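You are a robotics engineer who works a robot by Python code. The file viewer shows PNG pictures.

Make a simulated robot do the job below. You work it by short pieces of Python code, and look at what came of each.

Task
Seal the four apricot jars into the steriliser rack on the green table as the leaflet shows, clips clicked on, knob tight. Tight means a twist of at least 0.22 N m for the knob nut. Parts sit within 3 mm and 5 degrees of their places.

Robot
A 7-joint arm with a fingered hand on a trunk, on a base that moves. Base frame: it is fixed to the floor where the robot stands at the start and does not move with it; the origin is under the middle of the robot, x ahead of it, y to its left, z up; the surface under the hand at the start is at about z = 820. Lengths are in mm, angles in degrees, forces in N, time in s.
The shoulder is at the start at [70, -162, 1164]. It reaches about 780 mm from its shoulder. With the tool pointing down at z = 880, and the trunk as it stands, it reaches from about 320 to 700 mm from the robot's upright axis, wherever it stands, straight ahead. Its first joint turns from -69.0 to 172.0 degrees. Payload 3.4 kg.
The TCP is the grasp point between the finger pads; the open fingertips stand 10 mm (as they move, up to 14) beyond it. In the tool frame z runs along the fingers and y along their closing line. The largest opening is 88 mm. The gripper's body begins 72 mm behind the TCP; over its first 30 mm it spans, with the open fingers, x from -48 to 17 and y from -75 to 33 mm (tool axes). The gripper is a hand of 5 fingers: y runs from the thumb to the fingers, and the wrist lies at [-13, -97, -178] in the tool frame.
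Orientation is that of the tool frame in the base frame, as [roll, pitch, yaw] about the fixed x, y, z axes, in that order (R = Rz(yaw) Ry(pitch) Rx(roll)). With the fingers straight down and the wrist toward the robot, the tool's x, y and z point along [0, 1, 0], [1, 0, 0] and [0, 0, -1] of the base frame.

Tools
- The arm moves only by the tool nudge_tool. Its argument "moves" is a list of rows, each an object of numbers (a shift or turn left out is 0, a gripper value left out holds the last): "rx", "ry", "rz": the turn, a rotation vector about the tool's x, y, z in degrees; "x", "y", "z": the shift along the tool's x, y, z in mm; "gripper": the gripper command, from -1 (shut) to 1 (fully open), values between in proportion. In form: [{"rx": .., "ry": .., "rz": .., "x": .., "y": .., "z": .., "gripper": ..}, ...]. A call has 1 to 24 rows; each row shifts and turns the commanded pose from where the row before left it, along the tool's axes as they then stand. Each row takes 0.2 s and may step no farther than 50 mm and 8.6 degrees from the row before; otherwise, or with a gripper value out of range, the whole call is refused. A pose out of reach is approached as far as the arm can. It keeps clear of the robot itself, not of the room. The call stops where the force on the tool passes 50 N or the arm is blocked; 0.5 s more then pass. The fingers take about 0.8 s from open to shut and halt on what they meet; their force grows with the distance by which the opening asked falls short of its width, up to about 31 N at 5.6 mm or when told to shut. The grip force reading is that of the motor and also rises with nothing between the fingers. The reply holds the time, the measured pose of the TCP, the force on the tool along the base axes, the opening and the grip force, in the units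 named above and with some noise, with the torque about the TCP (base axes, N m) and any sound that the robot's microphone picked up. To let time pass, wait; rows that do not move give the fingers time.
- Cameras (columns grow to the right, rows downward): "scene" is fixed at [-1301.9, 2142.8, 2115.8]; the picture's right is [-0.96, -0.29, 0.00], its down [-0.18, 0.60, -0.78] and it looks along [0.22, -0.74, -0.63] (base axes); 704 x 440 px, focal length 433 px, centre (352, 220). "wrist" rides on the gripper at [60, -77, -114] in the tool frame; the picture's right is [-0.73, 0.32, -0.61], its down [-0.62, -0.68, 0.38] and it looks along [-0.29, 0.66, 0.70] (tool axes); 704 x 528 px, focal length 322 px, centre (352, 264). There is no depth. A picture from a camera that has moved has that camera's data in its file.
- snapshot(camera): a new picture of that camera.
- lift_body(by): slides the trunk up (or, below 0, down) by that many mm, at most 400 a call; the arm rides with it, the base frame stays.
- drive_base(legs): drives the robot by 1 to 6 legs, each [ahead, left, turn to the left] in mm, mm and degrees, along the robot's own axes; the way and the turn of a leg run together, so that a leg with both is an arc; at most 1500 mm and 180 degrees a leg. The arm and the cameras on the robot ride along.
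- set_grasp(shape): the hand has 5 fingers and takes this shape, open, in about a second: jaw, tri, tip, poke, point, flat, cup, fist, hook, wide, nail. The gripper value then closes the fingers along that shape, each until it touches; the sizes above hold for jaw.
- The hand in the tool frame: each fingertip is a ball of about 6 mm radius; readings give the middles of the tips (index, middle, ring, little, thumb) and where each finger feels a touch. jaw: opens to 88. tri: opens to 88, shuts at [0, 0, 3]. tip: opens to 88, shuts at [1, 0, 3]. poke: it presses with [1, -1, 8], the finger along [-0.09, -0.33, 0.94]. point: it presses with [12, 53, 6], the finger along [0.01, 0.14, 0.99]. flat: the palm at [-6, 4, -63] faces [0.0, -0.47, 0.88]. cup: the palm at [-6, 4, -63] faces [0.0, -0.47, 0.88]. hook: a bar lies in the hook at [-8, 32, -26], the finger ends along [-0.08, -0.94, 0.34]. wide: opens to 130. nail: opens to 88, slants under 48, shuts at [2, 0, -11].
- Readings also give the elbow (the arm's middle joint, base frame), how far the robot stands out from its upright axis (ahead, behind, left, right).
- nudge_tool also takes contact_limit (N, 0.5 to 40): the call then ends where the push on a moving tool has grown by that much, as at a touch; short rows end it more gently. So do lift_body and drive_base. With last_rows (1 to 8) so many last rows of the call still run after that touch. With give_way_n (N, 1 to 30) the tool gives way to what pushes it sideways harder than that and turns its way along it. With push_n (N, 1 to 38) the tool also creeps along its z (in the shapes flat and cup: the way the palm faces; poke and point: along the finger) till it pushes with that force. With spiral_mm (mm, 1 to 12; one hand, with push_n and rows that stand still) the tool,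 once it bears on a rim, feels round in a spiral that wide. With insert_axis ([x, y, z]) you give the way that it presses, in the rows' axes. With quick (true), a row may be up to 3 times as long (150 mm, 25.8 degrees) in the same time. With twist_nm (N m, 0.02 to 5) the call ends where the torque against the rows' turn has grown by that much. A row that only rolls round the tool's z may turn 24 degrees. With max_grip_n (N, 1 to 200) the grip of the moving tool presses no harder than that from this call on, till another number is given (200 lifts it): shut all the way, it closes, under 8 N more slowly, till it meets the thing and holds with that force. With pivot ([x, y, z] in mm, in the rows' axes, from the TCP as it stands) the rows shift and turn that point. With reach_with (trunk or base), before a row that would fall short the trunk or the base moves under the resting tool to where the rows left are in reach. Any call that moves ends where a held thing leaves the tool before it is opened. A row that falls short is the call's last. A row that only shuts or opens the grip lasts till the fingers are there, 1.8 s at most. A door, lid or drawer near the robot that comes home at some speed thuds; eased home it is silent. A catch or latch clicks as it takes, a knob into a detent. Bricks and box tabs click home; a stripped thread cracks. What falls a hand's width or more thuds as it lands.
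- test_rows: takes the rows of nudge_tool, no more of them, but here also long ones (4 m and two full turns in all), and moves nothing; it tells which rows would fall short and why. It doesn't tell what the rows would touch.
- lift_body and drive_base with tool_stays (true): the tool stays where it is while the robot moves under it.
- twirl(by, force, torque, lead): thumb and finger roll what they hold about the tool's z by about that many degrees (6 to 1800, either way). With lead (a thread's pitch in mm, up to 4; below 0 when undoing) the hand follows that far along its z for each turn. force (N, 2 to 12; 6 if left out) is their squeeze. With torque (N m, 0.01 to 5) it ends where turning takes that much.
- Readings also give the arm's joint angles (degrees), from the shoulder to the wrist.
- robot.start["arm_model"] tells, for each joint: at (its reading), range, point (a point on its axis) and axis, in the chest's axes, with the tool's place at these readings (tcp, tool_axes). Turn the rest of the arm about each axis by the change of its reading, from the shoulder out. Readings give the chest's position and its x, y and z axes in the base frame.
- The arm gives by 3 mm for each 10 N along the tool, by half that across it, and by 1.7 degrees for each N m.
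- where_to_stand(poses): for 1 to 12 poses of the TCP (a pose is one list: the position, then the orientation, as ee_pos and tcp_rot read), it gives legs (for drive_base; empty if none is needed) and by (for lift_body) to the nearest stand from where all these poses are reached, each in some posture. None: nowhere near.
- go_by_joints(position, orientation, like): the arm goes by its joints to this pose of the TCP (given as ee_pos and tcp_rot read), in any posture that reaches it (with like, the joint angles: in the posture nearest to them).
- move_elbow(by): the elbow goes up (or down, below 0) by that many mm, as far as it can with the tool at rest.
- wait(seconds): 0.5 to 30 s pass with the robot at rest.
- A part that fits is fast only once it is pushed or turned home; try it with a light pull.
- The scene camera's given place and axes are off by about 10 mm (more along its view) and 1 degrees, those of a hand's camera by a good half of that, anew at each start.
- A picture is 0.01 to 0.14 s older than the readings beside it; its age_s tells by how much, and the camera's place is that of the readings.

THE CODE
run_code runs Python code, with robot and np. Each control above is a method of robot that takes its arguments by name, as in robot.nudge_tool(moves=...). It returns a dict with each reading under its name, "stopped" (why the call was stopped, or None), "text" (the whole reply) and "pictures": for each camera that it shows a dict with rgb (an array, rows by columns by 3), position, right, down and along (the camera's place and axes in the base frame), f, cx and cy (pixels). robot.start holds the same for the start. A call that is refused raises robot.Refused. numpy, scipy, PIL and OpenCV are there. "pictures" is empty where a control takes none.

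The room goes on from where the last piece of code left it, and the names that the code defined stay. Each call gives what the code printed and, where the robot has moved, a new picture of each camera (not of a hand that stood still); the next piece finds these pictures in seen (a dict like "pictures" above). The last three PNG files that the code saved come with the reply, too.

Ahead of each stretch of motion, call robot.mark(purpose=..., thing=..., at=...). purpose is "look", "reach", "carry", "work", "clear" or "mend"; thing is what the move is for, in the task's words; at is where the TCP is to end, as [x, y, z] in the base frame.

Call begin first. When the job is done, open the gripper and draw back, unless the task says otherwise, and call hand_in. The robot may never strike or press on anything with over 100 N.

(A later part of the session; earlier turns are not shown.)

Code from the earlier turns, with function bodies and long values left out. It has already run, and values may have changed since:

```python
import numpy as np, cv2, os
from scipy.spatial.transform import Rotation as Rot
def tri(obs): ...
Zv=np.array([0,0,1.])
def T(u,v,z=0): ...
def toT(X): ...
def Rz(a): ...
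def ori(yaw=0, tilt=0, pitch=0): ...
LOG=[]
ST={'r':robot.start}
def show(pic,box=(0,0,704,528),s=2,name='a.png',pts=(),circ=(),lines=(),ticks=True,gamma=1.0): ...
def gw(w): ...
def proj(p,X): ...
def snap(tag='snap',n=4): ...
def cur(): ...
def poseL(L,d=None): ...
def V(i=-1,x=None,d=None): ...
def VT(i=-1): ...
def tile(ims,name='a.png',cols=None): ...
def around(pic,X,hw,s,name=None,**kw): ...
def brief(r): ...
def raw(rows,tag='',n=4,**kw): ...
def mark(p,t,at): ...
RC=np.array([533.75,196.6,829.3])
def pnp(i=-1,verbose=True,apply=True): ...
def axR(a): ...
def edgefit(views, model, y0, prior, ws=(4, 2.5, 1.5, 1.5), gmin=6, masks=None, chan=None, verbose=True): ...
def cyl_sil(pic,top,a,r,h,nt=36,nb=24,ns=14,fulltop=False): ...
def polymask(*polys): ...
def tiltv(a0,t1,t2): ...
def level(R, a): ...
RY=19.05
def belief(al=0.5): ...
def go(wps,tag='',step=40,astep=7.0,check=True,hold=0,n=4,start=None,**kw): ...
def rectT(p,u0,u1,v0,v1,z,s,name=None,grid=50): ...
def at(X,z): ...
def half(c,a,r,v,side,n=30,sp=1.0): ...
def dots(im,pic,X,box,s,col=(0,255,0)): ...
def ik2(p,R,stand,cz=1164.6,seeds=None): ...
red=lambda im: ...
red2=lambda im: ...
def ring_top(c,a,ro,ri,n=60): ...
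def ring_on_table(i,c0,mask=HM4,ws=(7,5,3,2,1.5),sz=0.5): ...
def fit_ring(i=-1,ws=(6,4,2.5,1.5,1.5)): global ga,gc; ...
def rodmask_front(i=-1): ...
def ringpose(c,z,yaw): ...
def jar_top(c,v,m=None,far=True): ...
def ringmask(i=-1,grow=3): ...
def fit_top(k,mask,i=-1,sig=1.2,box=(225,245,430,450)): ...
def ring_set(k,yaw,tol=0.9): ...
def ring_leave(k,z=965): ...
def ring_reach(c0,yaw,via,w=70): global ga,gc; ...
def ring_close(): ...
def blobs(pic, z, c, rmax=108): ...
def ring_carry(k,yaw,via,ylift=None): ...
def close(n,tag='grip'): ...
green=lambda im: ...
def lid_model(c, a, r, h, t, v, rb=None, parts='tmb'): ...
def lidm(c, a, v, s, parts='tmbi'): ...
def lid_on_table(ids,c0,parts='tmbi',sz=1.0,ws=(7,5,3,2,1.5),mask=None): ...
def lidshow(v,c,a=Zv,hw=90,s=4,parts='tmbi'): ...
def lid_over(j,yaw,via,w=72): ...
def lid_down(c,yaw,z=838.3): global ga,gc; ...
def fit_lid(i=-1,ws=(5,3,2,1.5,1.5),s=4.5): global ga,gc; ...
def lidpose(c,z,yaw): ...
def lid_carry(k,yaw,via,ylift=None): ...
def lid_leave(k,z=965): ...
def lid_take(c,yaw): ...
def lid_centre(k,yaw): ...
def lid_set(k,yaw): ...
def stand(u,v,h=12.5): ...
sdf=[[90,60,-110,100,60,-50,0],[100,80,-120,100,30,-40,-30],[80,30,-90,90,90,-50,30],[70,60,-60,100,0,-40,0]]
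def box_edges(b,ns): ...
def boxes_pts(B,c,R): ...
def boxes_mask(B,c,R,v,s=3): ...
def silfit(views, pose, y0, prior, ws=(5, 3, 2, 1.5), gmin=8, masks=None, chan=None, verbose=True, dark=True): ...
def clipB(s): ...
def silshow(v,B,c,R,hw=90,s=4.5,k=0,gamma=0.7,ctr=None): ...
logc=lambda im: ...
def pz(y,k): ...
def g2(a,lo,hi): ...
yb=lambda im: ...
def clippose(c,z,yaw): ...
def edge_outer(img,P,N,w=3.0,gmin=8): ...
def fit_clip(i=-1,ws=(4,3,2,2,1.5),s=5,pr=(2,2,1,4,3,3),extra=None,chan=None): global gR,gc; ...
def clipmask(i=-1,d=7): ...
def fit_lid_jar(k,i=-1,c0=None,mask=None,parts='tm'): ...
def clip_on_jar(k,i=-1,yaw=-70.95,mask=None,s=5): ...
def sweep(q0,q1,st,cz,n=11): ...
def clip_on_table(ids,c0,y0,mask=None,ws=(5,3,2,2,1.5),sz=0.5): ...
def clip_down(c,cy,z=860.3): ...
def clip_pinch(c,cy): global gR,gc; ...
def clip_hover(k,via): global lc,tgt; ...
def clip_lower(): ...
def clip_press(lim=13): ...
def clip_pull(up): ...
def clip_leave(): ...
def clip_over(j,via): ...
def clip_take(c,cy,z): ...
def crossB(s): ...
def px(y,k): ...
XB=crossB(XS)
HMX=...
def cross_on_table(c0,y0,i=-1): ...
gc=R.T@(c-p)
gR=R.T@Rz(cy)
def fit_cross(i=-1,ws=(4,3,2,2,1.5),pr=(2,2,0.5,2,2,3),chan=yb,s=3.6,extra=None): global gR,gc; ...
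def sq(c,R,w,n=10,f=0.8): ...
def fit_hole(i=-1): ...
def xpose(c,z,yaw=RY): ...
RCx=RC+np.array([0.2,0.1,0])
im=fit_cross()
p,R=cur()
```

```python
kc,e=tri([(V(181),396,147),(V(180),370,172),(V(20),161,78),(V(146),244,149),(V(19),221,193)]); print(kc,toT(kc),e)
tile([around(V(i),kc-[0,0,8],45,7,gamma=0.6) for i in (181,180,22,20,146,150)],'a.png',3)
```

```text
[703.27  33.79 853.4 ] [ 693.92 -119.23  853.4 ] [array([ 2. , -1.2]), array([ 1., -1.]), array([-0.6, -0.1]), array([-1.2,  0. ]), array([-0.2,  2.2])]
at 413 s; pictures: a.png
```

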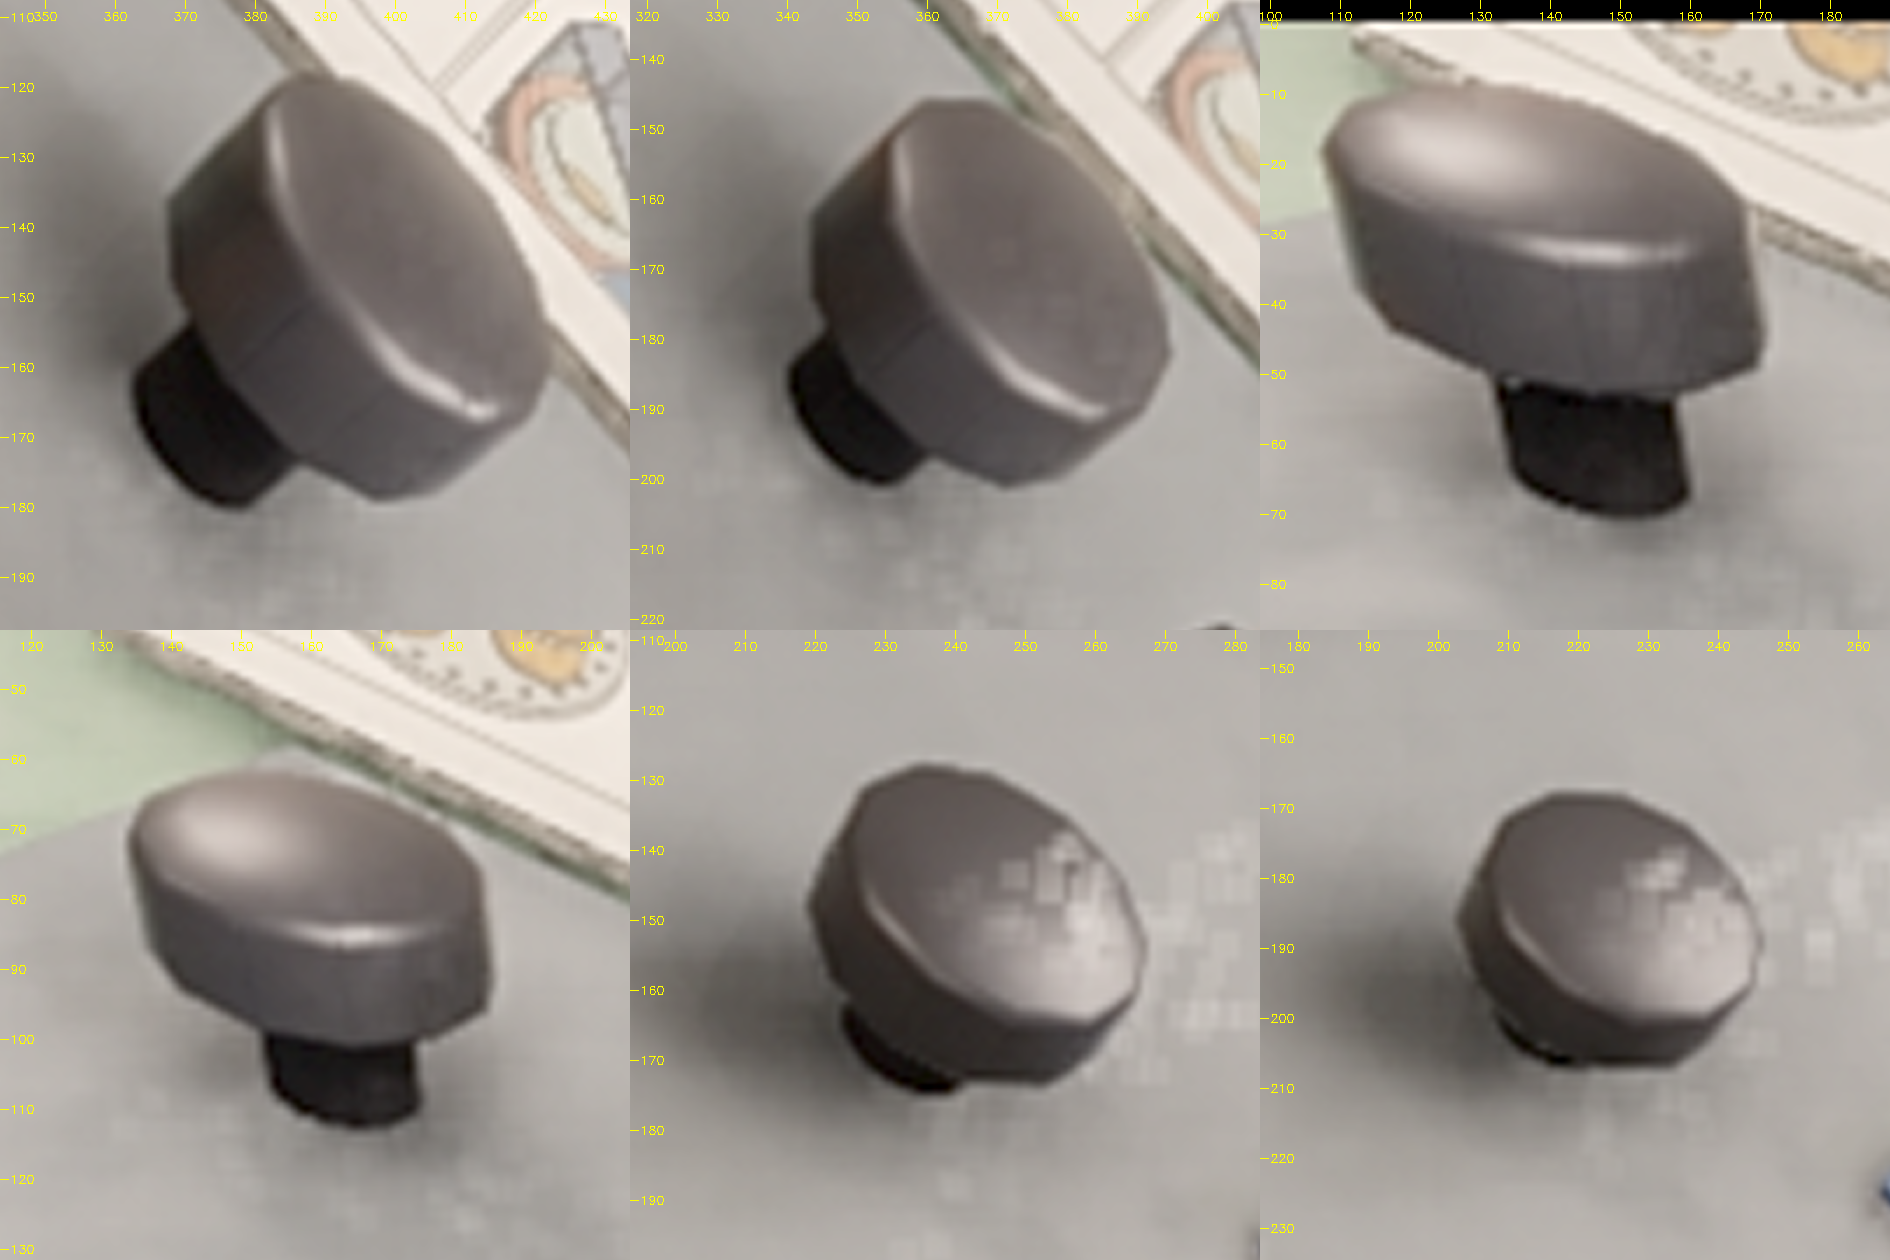

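```python
def knobm(c,a,v,s,stem=True):
    rh,z1,z2,rs=s
    o=[cyl_sil(v,c+a*z2,a,rh,z2-z1,nt=30,nb=24,ns=6)]
    if stem: o.append(half(c,a,rs,v,'near',12,0.8))
    X=np.vstack([x[0] for x in o]); Tg=np.vstack([x[1] for x in o]); ok=np.ones(len(X),bool)
    if stem:
        # stem points hidden behind the head
        P=X[-12:]; d=v['position']-P; t=(z1-(P-c)@a)/(d@a); Q=P+d*t[:,None]-c-a*z1; ok[-12:]=np.linalg.norm(Q,axis=1)>rh+0.5
    return X,Tg,ok
ids=[181,180,22,20,146,150]; vs=[V(i) for i in ids]
y=edgefit(vs,lambda y,v:knobm(y[:3]+y[7+3*[id(q) for q in vs].index(id(v)):][:3],Zv,v,y[3:7]),[703.3,33.8,828.7,18,14,26,8.5,*np.zeros(18)],[2,2,0.5,2,2,2,2]+[0.6]*18,ws=(4,3,2,1.5),gmin=6,chan=logc)
KC=y[:3].copy(); KS=y[3:7].copy(); print(toT(KC),KS)
ims=[]
for k,v in enumerate(vs):
    c=y[:3]+y[7+3*k:10+3*k]; u_,v_=proj(v,c+[0,0,16]); box=(int(u_-45),int(v_-45),int(u_-45)+90,int(v_-45)+90); X,_,ok=knobm(c,Zv,v,KS)
    ims.append(dots(show(v,box,7,None,gamma=0.6),v,X[ok],box,7,(255,0,0)))
tile(ims,'a.png',3)
tile([rectT(V(i),668,720,-146,-93,KC[2]+KS[2],16,None,10) for i in (146,150)],'b.png')
```

```text
fit [702.08, 32.99, 829.04, 18.07, 16.52, 28.99, 8.42, -0.87, 0.19, 0.17, 0.48, 0.19, -0.17, -0.25, 0.33, 0.58, 0.39, -0.31, -0.52, -0.04, -0.06, 0.38, 0.18, -0.4, 0.04] sd [0.32, 0.27, 0.3, 0.04, 0.15, 0.16, 0.15, 0.38, 0.28, 0.28, 0.39, 0.28, 0.31, 0.34, 0.46, 0.3, 0.35, 0.44, 0.32, 0.32, 0.42, 0.38, 0.32, 0.4, 0.43] n 460 med 0.22
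[ 692.58 -119.75  829.04] [18.07 16.52 28.99  8.42]
at 413 s; pictures: a.png, b.png
```

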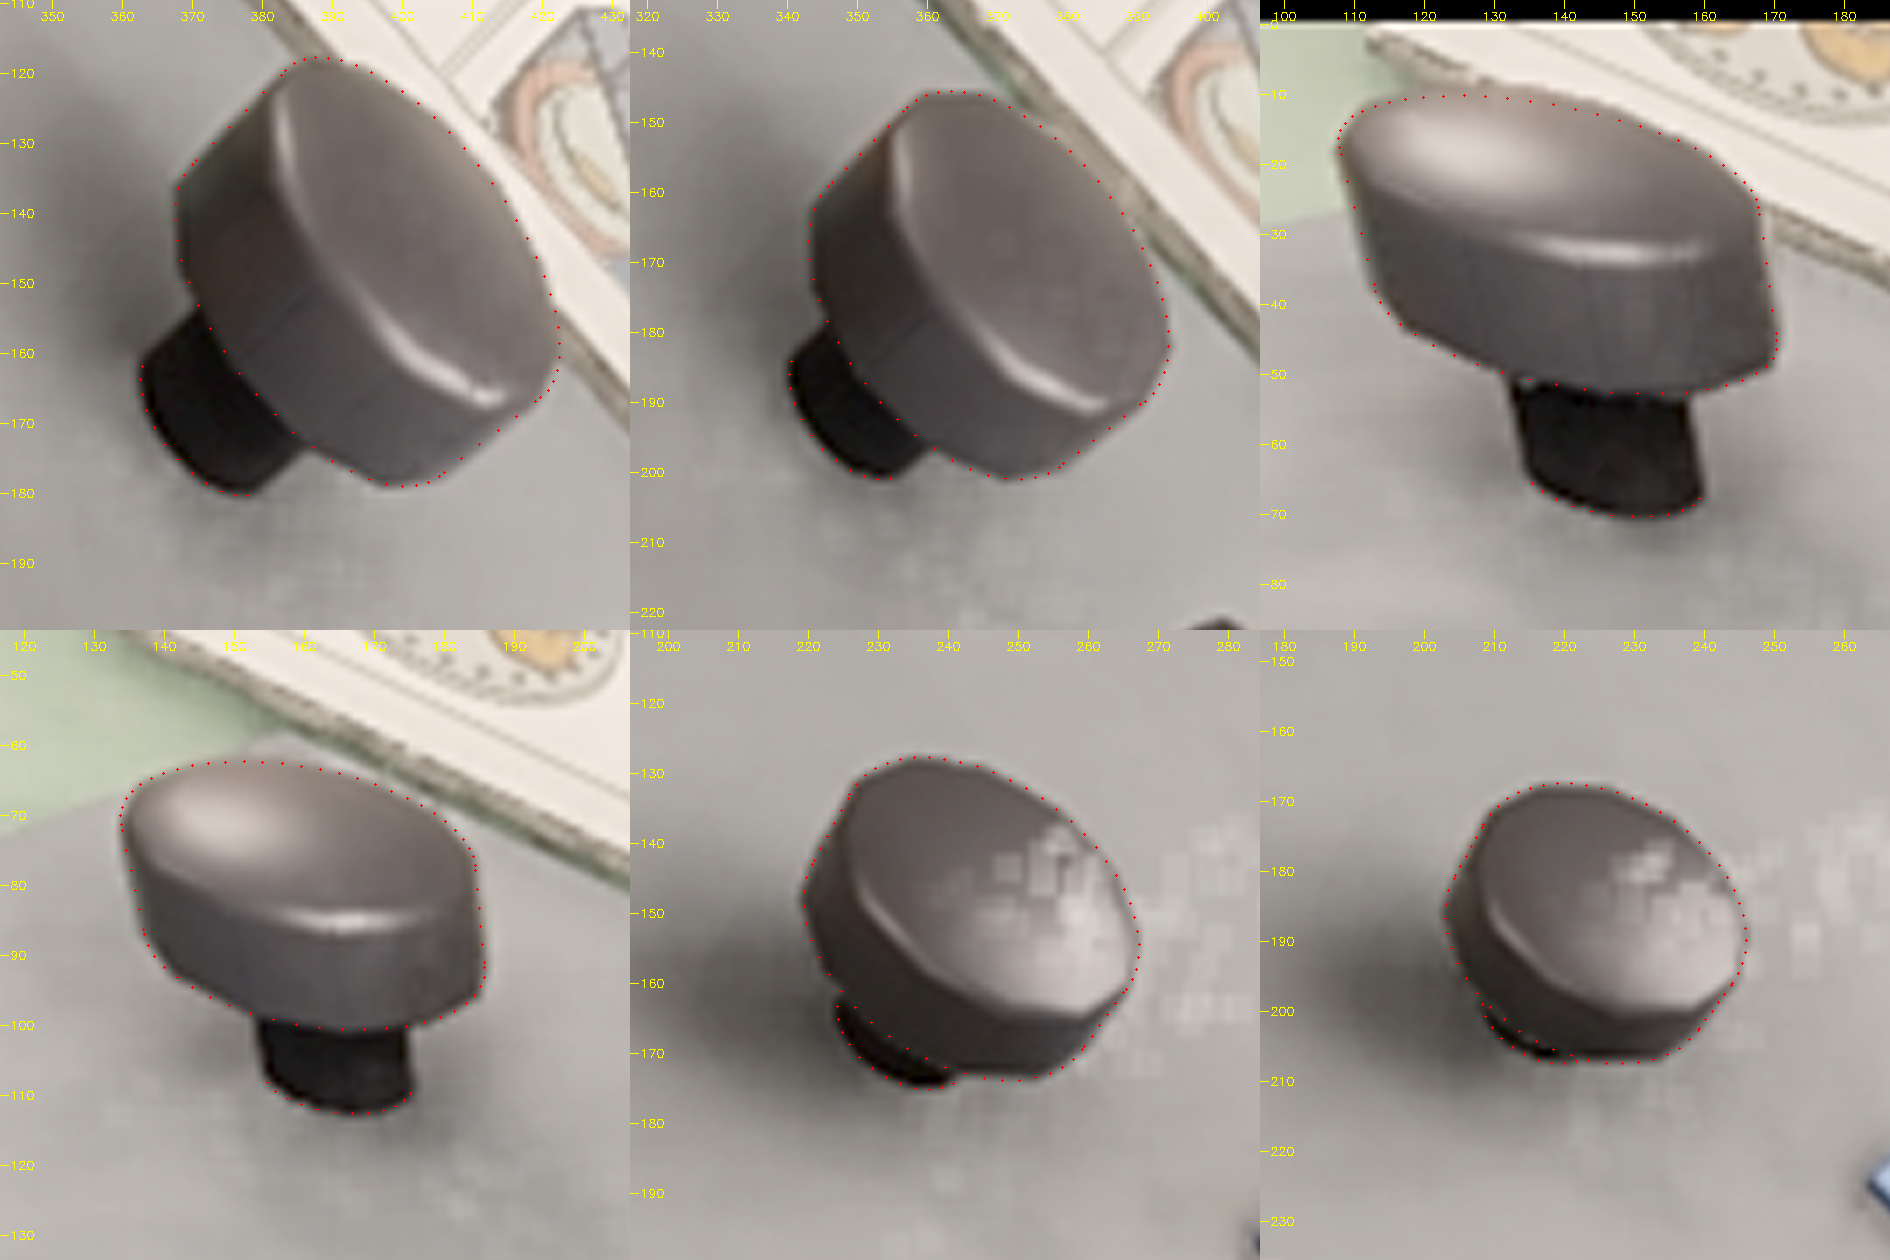

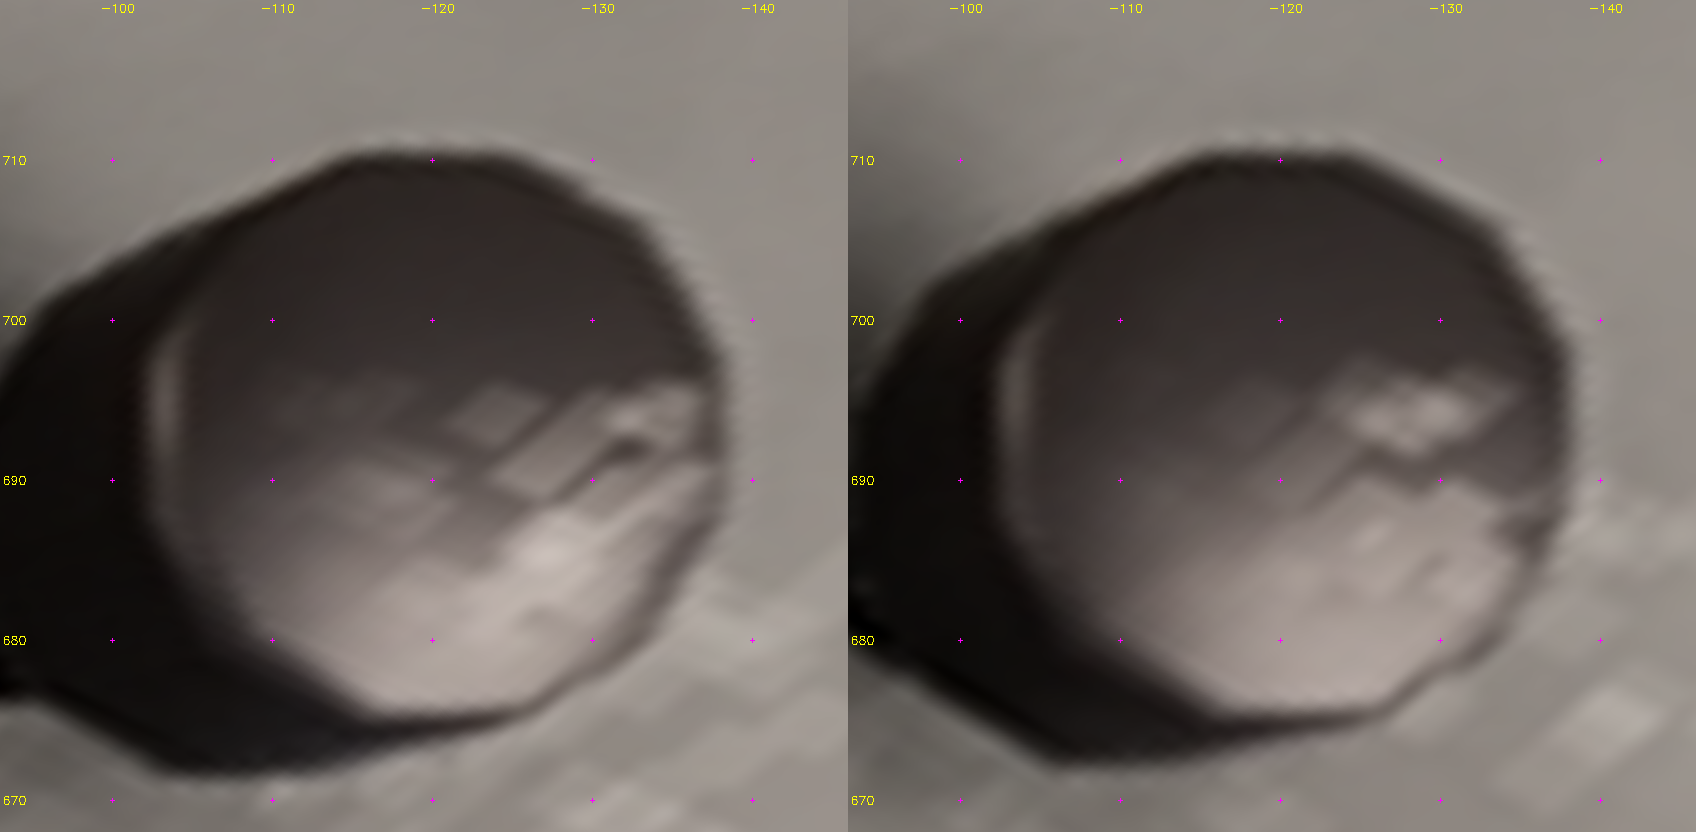

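```python
stB=ST['r']['robot x, y, heading']
for yw in (14,44,74,104):
    print(yw,[(round(m),q.round().astype(int).tolist()) for m,q in [ik2(c_,ori(yw,0),stB,1208,sdf) for c_ in (at(KC,855),at(RC,1010))]])
tile([around(V(i),at(RC,974),32,12,gamma=1.2) for i in (129,159,74,186)],'a.png',2)
```

```text
14 [(48, [70, 54, -93, 68, 68, -33, 29]), (18, [115, 49, -125, 126, 53, -62, 91])]
44 [(42, [68, 50, -88, 50, 116, -39, -45]), (23, [103, 59, -111, 121, 66, -49, 43])]
74 [(-90, [69, 33, -80, 12, 127, -70, -95]), (34, [99, 60, -106, 110, 100, -44, -13])]
104 [(-90, [73, 32, -102, 12, 142, -82, -118]), (26, [103, 52, -114, 95, 130, -55, -62])]
at 413 s; pictures: a.png
```

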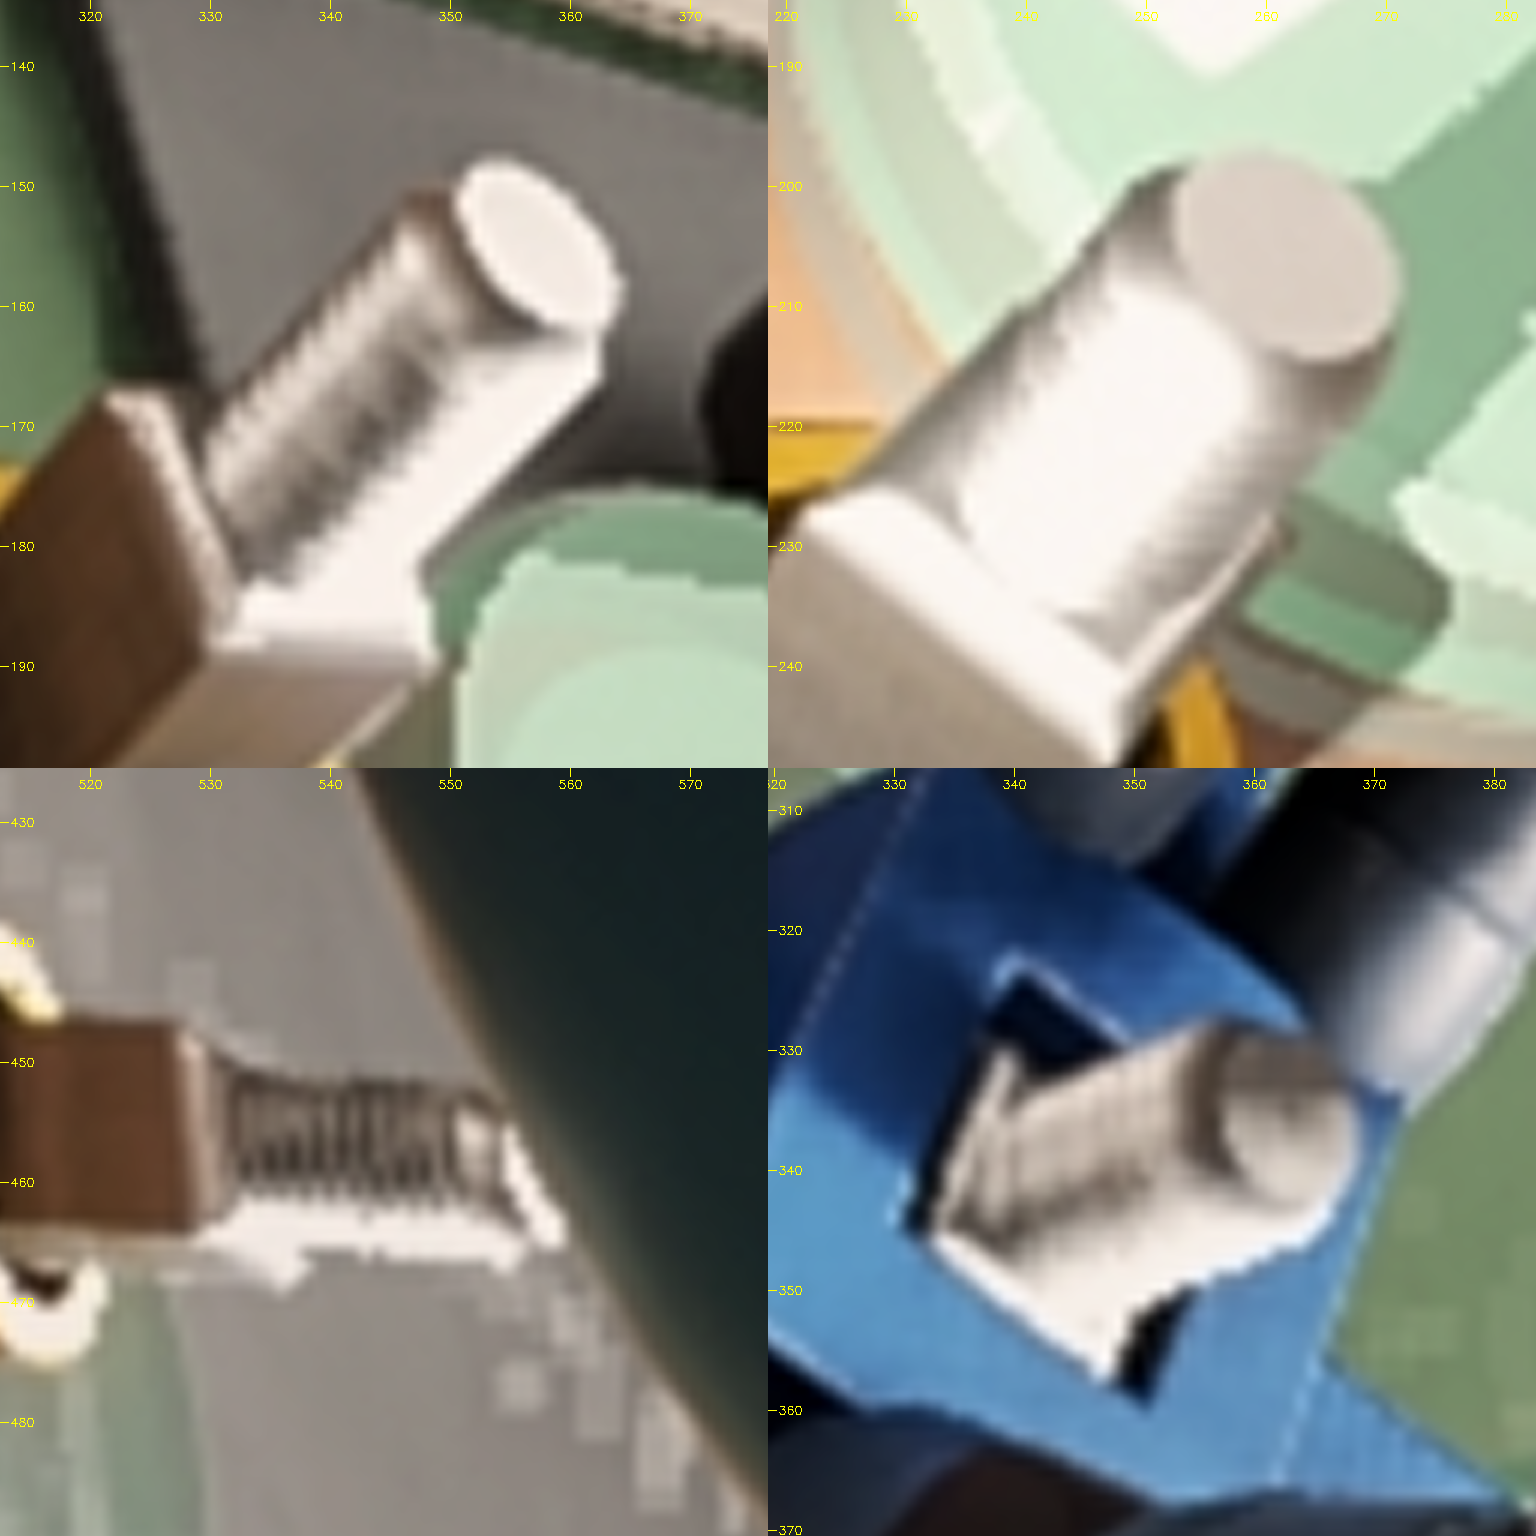

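```python
p,R=cur(); mark('clear','cross',at(p,1010))
raw([{'gripper':gw(38)}],'open'); ST['tgt']=None
p,R=cur(); go([(p+[0,0,18],R,None,18),(at(p,1015)+T(4,-8),R)],'up',step=25); pnp()
y=silfit([V()],lambda y,k:(XB,y[:3],Rz(y[3])@Rot.from_rotvec([y[4],y[5],0],degrees=True).as_matrix()),[*RC[:2],956,RY,0,0],[1,1,1,2,2,2],masks=[HMX|rodmask_front()],chan=yb,gmin=4,ws=(4,3,2,1.5)); print('cross',y[:3]-at(RC,956),y[3:])
im0=show(V(),(100,200,480,528),2.4,None)
mark('reach','knob nut',at(KC,855))
r=robot.set_grasp(shape='tip'); ST['r']=r; ST['tgt']=None; snap('tip'); brief(r)
go([(T(630,-40,1000),ori(32,0),gw(52)),(at(KC,920)+T(-8,8),ori(44,0)),(at(KC,885),ori(44,0))],'over knob',step=44)
def knobshow(v,c,a=Zv,s=8,hw=55,stem=True):
    u_,v_=proj(v,c+16*a); box=(int(u_-hw),int(v_-hw),int(u_-hw)+2*hw,int(v_-hw)+2*hw); X,_,ok=knobm(c,a,v,KS,stem)
    return dots(show(v,box,s,None,gamma=0.6),v,X[ok],box,s,(255,0,0))
HMK=polymask([(292,392),(314,382),(375,382),(380,350),(381,320),(365,312),(346,300),(347,276),(400,218),(470,185),(704,210),(704,528),(600,528),(430,468),(325,458),(292,432)])
def knob_on_table(c0,i=-1): return edgefit([V(i)],lambda y,v:knobm(y,Zv,v,KS),c0,[2,2,0.6],ws=(4,3,2,1.5),gmin=6,chan=logc,masks=[HMK])
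c=knob_on_table(KC); print(toT(c),c-KC); tile([im0,knobshow(V(),c)],'a.png')
```

```text
t 414.5 stop None | pos [535.42 196.25 969.05] T [565.2   75.71 969.05] F [-0.2, -0.4, 1.3] M [0.0, 0.05, 0.01] w 38.9 gf 0.0 q [81, 56, -93, 126, 44, -70, 75]
    mean force : [-0.17, -0.08, 0.22]
    touch : [None, None, None, None, [3.1, -29.5, 9.9]]
   log 187 open
t 415.6 stop None | pos [ 540.83  189.11 1015.43] T [ 568.94   67.57 1015.43] F [1.0, -0.1, 0.3] M [0.0, -0.02, 0.01] w 38.2 gf 0.0 q [87, 57, -90, 126, 52, -73, 70]
   log 188 up err [-0.23 -0.19  0.43] [ 0.02  0.02 -0.01]
pnp n 6 d [-0.31 -0.18  0.05  0.03  0.   -0.06] med 0.08 max 0.11
fit [533.93, 197.18, 956.37, 18.65, -0.4, 0.27] sd [0.1, 0.03, 0.22, 0.06, 0.2, 0.17] n 149 med 0.25
cross [0.18 0.58 0.37] [18.65 -0.4   0.27]
t 416.4 stop None | pos [ 540.73  189.22 1014.87] T [ 568.87   67.7  1014.87] F [-0.9, 1.0, -0.2] M [-0.02, 0.0, 0.01] w 80.9 gf 0.0 q [87, 57, -90, 126, 52, -73, 71]
t 419.4 stop None | pos [700.89  32.09 885.88] T [ 691.22 -120.37  885.88] F [-1.0, -1.2, -0.5] M [0.01, 0.02, 0.0] w 53.3 gf 0.0 q [70, 54, -86, 59, 107, -41, -36]
   log 190 over knob err [-1.19 -0.9   0.88] [-0.07 -0.23  0.1 ]
fit [702.69, 33.14, 828.73] sd [0.17, 0.07, 0.26] n 50 med 0.32
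[ 693.21 -119.73  828.73] [ 0.61  0.15 -0.31]
at 419 s; pictures: scene, wrist, a.png
```

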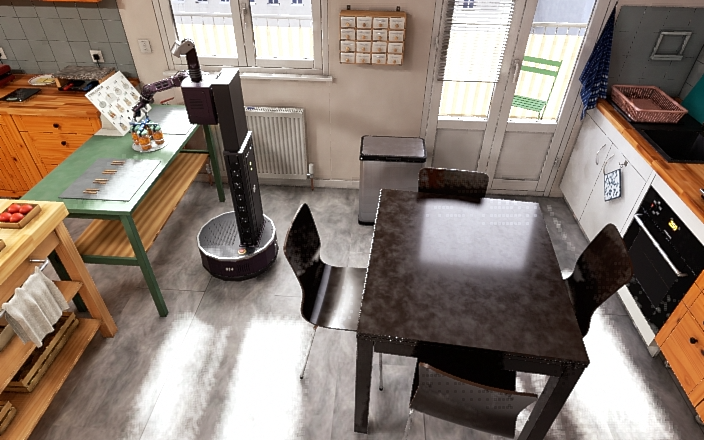

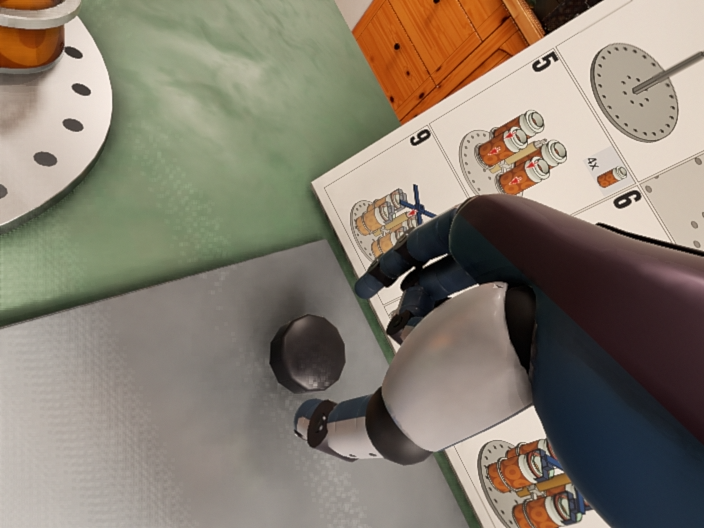

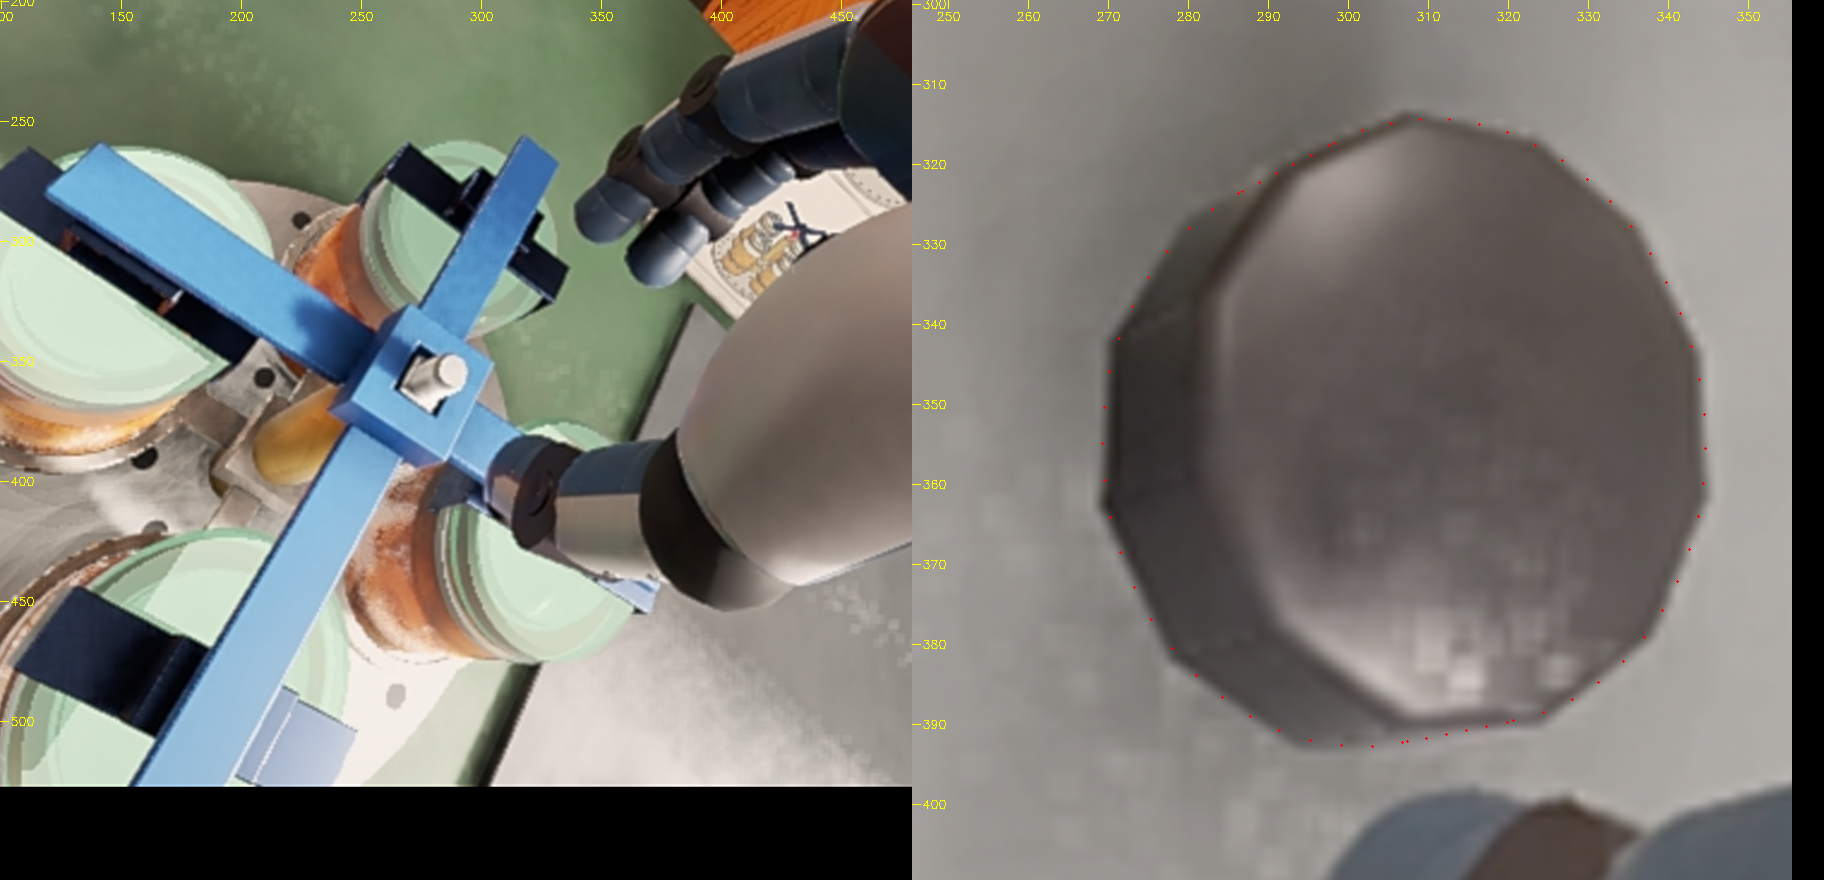

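```python
def knobp(c,a,ph,v,s):
    rv,z1,z2=s; R=axR(a); an=np.radians(ph+15+30*np.arange(12)); E=np.stack([np.cos(an),np.sin(an),0*an],1)@R.T
    Vt=c+a*z2+rv*E; Vb=c+a*z1+rv*E; n=(E+np.roll(E,-1,0)); mid=c+a*z2+rv*n/2
    front=((v['position']-mid)*n).sum(1)>0; t=np.linspace(0.2,0.8,4)[None,:,None]
    X=[(Vt[:,None]+t*(np.roll(Vt,-1,0)-Vt)[:,None]).reshape(-1,3),(Vb[:,None]+t*(np.roll(Vb,-1,0)-Vb)[:,None]).reshape(-1,3),(Vb[:,None]+t*(Vt-Vb)[:,None]).reshape(-1,3)]
    d=np.repeat(np.roll(E,-1,0)-E,4,0)*2; Tg=[d,d,np.tile(a,(48,1))]
    ok=np.r_[np.repeat(~front,4),np.repeat(front,4),np.repeat(front!=np.roll(front,1),4)]
    return np.vstack(X),np.vstack(Tg),ok
y=edgefit([V(190),V(181),V(146),V(20)],lambda y,v:knobp(y[:3],Zv,y[3],v,y[4:7]),[*c,14,18.5,16.5,29],[1,1,0.5,10,1,1,1],ws=(3,2,1.5),gmin=6,chan=logc,masks=[HMK]*4)
KP=y[4:7].copy()
def knob_on_table(c0,ph,i=-1): y=edgefit([V(i)],lambda y,v:knobp(y[:3],Zv,y[3],v,KP),[*c0,ph],[2,2,0.6,5],ws=(4,3,2,1.5),gmin=6,chan=logc,masks=[HMK]); return y[:3],y[3]
def kshow(v,c,a,ph,s=8,hw=55):
    u_,v_=proj(v,c+22*a); box=(int(u_-hw),int(v_-hw),int(u_-hw)+2*hw,int(v_-hw)+2*hw); X,_,ok=knobp(c,a,ph,v,KP)
    return dots(show(v,box,s,None,gamma=0.6),v,X[ok],box,s,(255,0,0))
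c,ph=knob_on_table(c,y[3]); yawk=30+ph; print(yawk)
Rg=ori(yawk,0); pg=at(c,c[2]+26)+0.3*Rg[:,1]
go([(pg+[0,0,14],Rg),(pg,Rg,None,3.6)],'at knob',step=9,contact_limit=2,hold=1)
c,ph=knob_on_table(c,ph); p,R=cur(); print('knob in tool',R.T@(c-p),ph,ST['r']['fingertips'])
tile([kshow(V(),c,Zv,ph,hw=70,s=7)],'a.png')
```

```text
fit [702.83, 33.17, 828.62, 12.58, 18.38, 16.03, 29.06] sd [0.06, 0.04, 0.41, 0.75, 0.05, 0.41, 0.41] n 212 med 0.29
fit [702.69, 33.19, 828.85, 11.94] sd [0.16, 0.06, 0.24, 0.92] n 45 med 0.14
41.936663149853175
t 421.5 stop None | pos [704.42  33.18 855.17] T [ 694.9  -120.07  855.17] F [0.9, 0.2, 0.2] M [-0.03, -0.02, 0.01] w 53.3 gf 0.0 q [66, 51, -84, 54, 108, -38, -37]
   log 191 at knob err [ 1.51 -0.2   0.33] [ 0.1   0.01 -0.14]
fit [703.13, 32.99, 828.84, 12.7] sd [0.17, 0.06, 0.24, 1.0] n 30 med 0.13
knob in tool [ 0.68 -1.11 26.33] 12.70456769998004 [[0.2, 31.8, 3.0], [-7.1, -3.5, -39.1], [-20.5, -5.7, -46.0], [-30.9, -7.2, -52.1], [0.0, -32.5, 3.4]]
at 421 s; pictures: scene, wrist, a.png
```

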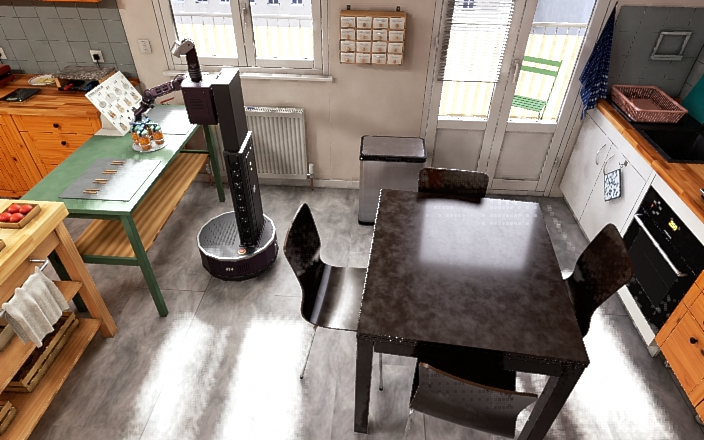

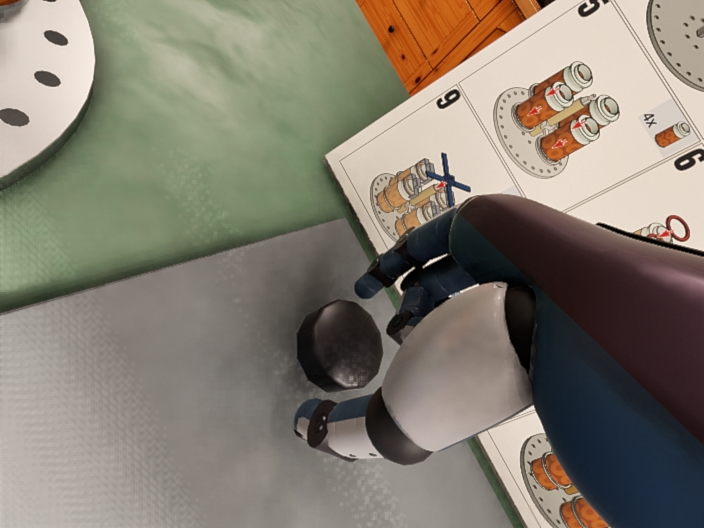

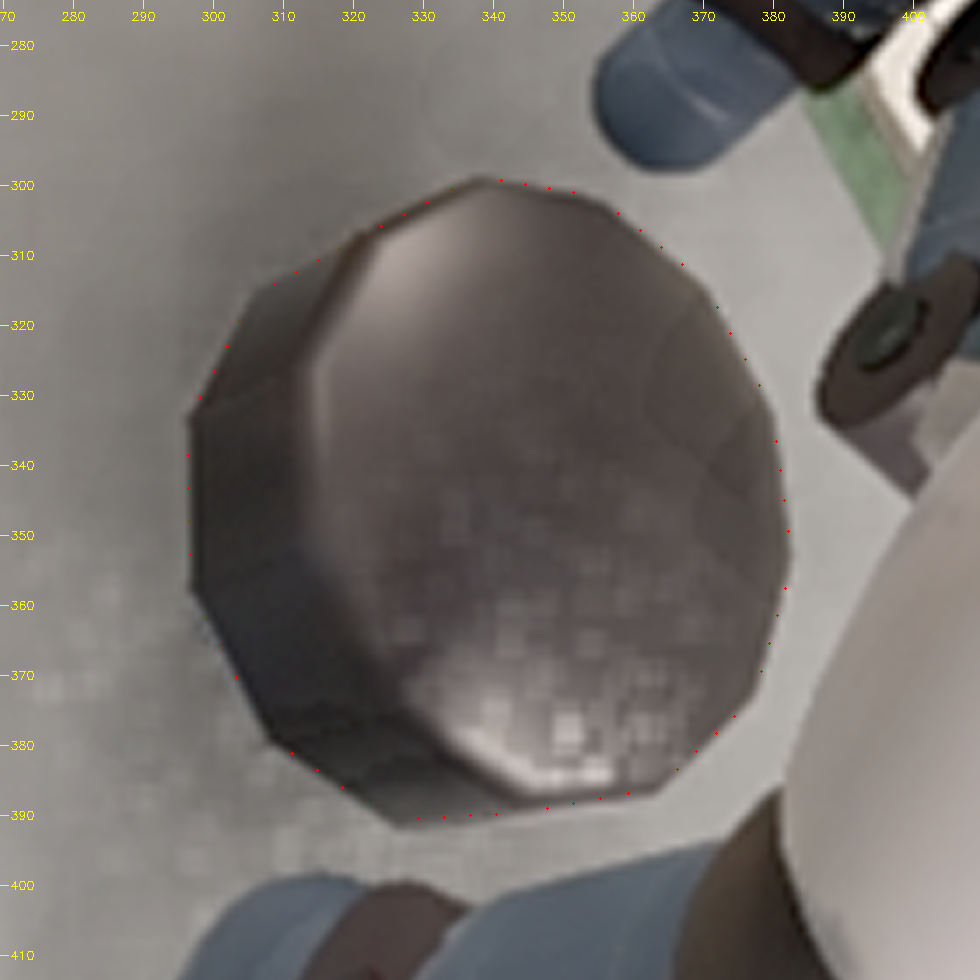

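```python
p,R=cur(); gc=R.T@(c-p); ga=R.T@Zv
e0=R.T@np.array([np.cos(np.radians(ph)),np.sin(np.radians(ph)),0]); A_=axR(ga); gph=np.degrees(np.arctan2(e0@A_[:,1],e0@A_[:,0]))
r=raw([{'gripper':-1.0},{'x':0.0},{'x':0.0},{'x':0.0}],'grip knob',max_grip_n=6); ST['tgt']=None; print(r['fingertips'])
HMK2=polymask([(300,385),(315,372),(335,371),(352,378),(379,378),(384,345),(383,325),(372,318),(346,303),(346,285),(400,218),(470,185),(704,210),(704,528),(600,528),(430,462),(322,440),(300,410)])
def fit_knob(i=-1,ws=(4,3,2,1.5),pr=(2,2,0.7,3,3,6),mask=None):
    global gc,ga,gph
    a_=ga.copy(); v=VT(i); h=22.5
    y=edgefit([v],lambda y,v:knobp(y[:3]-h*tiltv(a_,*y[3:5]),tiltv(a_,*y[3:5]),y[5],v,KP),[*(gc+h*ga),0,0,gph],pr,chan=logc,gmin=5,ws=ws,masks=[HMK2 if mask is None else mask])
    ga=tiltv(a_,*y[3:5]); gc=y[:3]-h*ga; gph=y[5]; p,R=poseL(LOG[i]); print('knob tool',gc,'head',y[:3],ga*57.3,'| world',p+R@gc,R@ga*57.3,'ph %.1f'%gph)
    return kshow(v,gc,ga,gph,hw=70,s=7)
im=fit_knob(); tile([im],'a.png')
```

```text
t 423.5 stop None | pos [704.34  33.28 855.18] T [ 694.85 -119.96  855.18] F [-0.8, -0.6, -0.2] M [0.02, 0.02, 0.0] w 30.6 gf 5.4 q [66, 51, -84, 54, 108, -38, -37]
    mean force : [0.17, 0.04, 0.04]
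    touch : [[0.0, 16.4, 4.0], None, None, None, [0.5, -20.3, 2.6]]
   log 192 grip knob
[[-0.6, 19.8, 4.7], [-7.6, -2.6, -46.7], [-21.5, -5.7, -52.2], [-30.0, -6.2, -57.3], [0.2, -24.1, 1.7]]
fit [0.17, -1.07, 3.92, -0.94, 1.75, 59.35] sd [0.15, 0.21, 0.34, 0.75, 0.73, 0.99] n 32 med 0.13
knob tool [-0.24 -1.77 26.4 ] head [ 0.17 -1.07  3.92] [  1.03   1.81 -57.26] | world [703.16  31.97 828.77] [ 0.69  1.85 57.27] ph 59.4
at 424 s; pictures: scene, wrist, a.png
```

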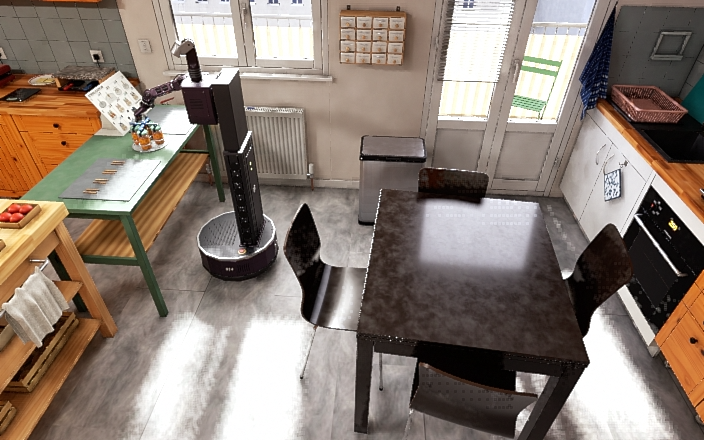

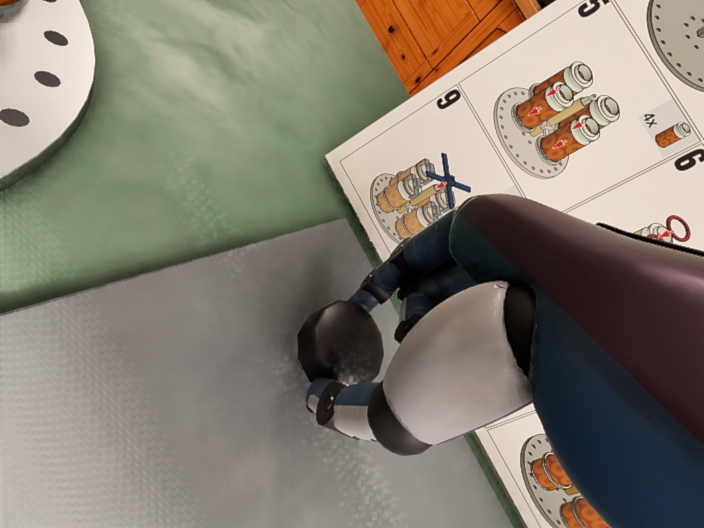

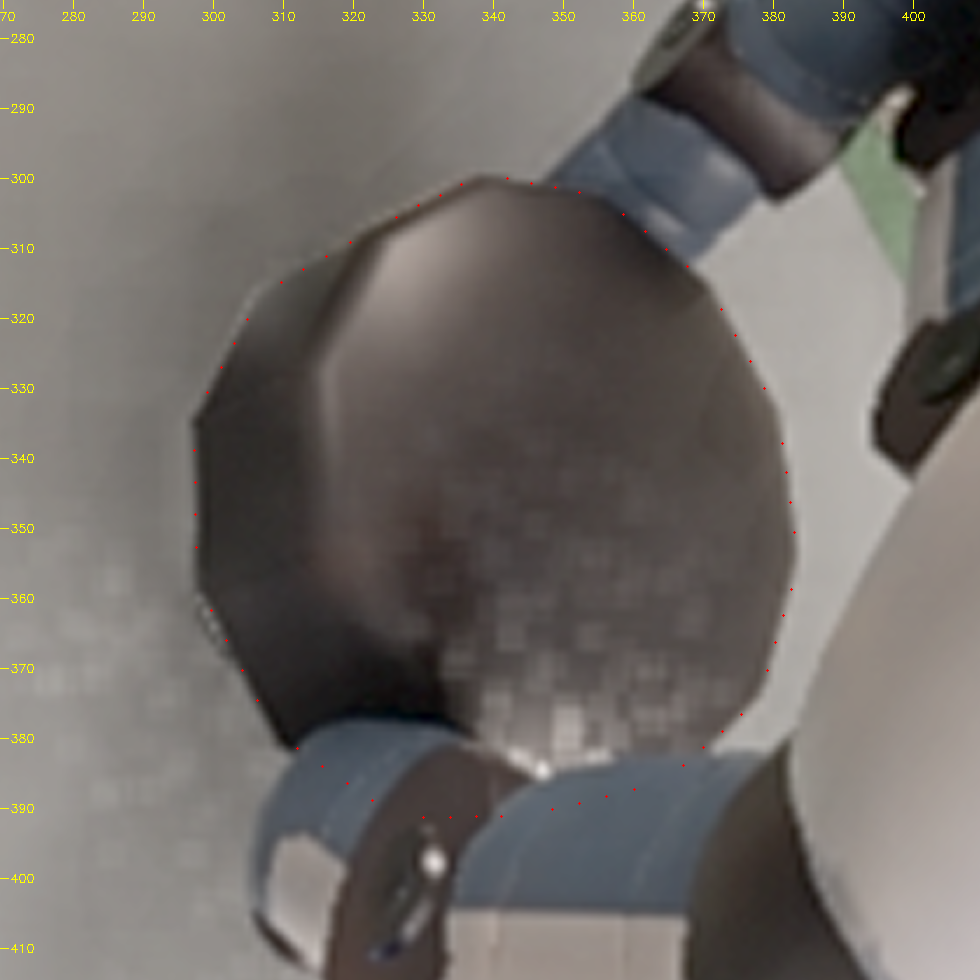

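```python
def kpose(c,z,yaw,f=1.0):
    a=np.array([0,0,-1.0])*(1-f)+ga*f; a/=np.linalg.norm(a); R=level(ori(yaw,0),a); return at(c,z)-R@gc,R
mark('carry','knob nut',kpose(RC,980,96)[0])
p,R=cur()
go([(p+[0,0,12],R,None,6),(p+T(-6,4,70),R),(T(660,-70,1010),ori(50,0)),(T(595,25,1030),ori(78,0)),kpose(RC+T(2,-5),1000,96,0.5),(*kpose(RC,987,96,0.5),None,7)],'knob over stud',step=40)
pnp(); im=fit_knob(); p,R=cur(); print('offset',p+R@gc-at(RC,981)); tile([im],'a.png')
```

```text
t 428.1 stop None | pos [ 532.87  200.07 1013.1 ] T [ 563.54   80.   1013.1 ] F [0.2, 0.8, -0.4] M [-0.01, -0.01, 0.0] w 29.3 gf 5.4 q [85, 56, -86, 100, 112, -61, -43]
    touch : [[-0.1, 16.6, 3.0], None, None, None, [1.1, -18.8, 2.8]]
   log 193 knob over stud err [-0.74  2.12 -0.33] [ 0.14 -0.09  0.15]
pnp n 5 d [-0.36 -0.18  0.1  -0.01 -0.    0.  ] med 0.04 max 0.07
fit [1.12, -0.93, 3.88, 0.39, -1.17, 58.24] sd [0.15, 0.21, 0.34, 0.8, 0.75, 0.98] n 34 med 0.16
knob tool [ 0.86 -1.18 26.38] head [ 1.12 -0.93  3.88] [  0.64   0.64 -57.29] | world [531.54 199.07 986.81] [-0.19 -0.4  57.3 ] ph 58.2
offset [-2.21  2.47  5.81]
at 428 s; pictures: scene, wrist, a.png
```

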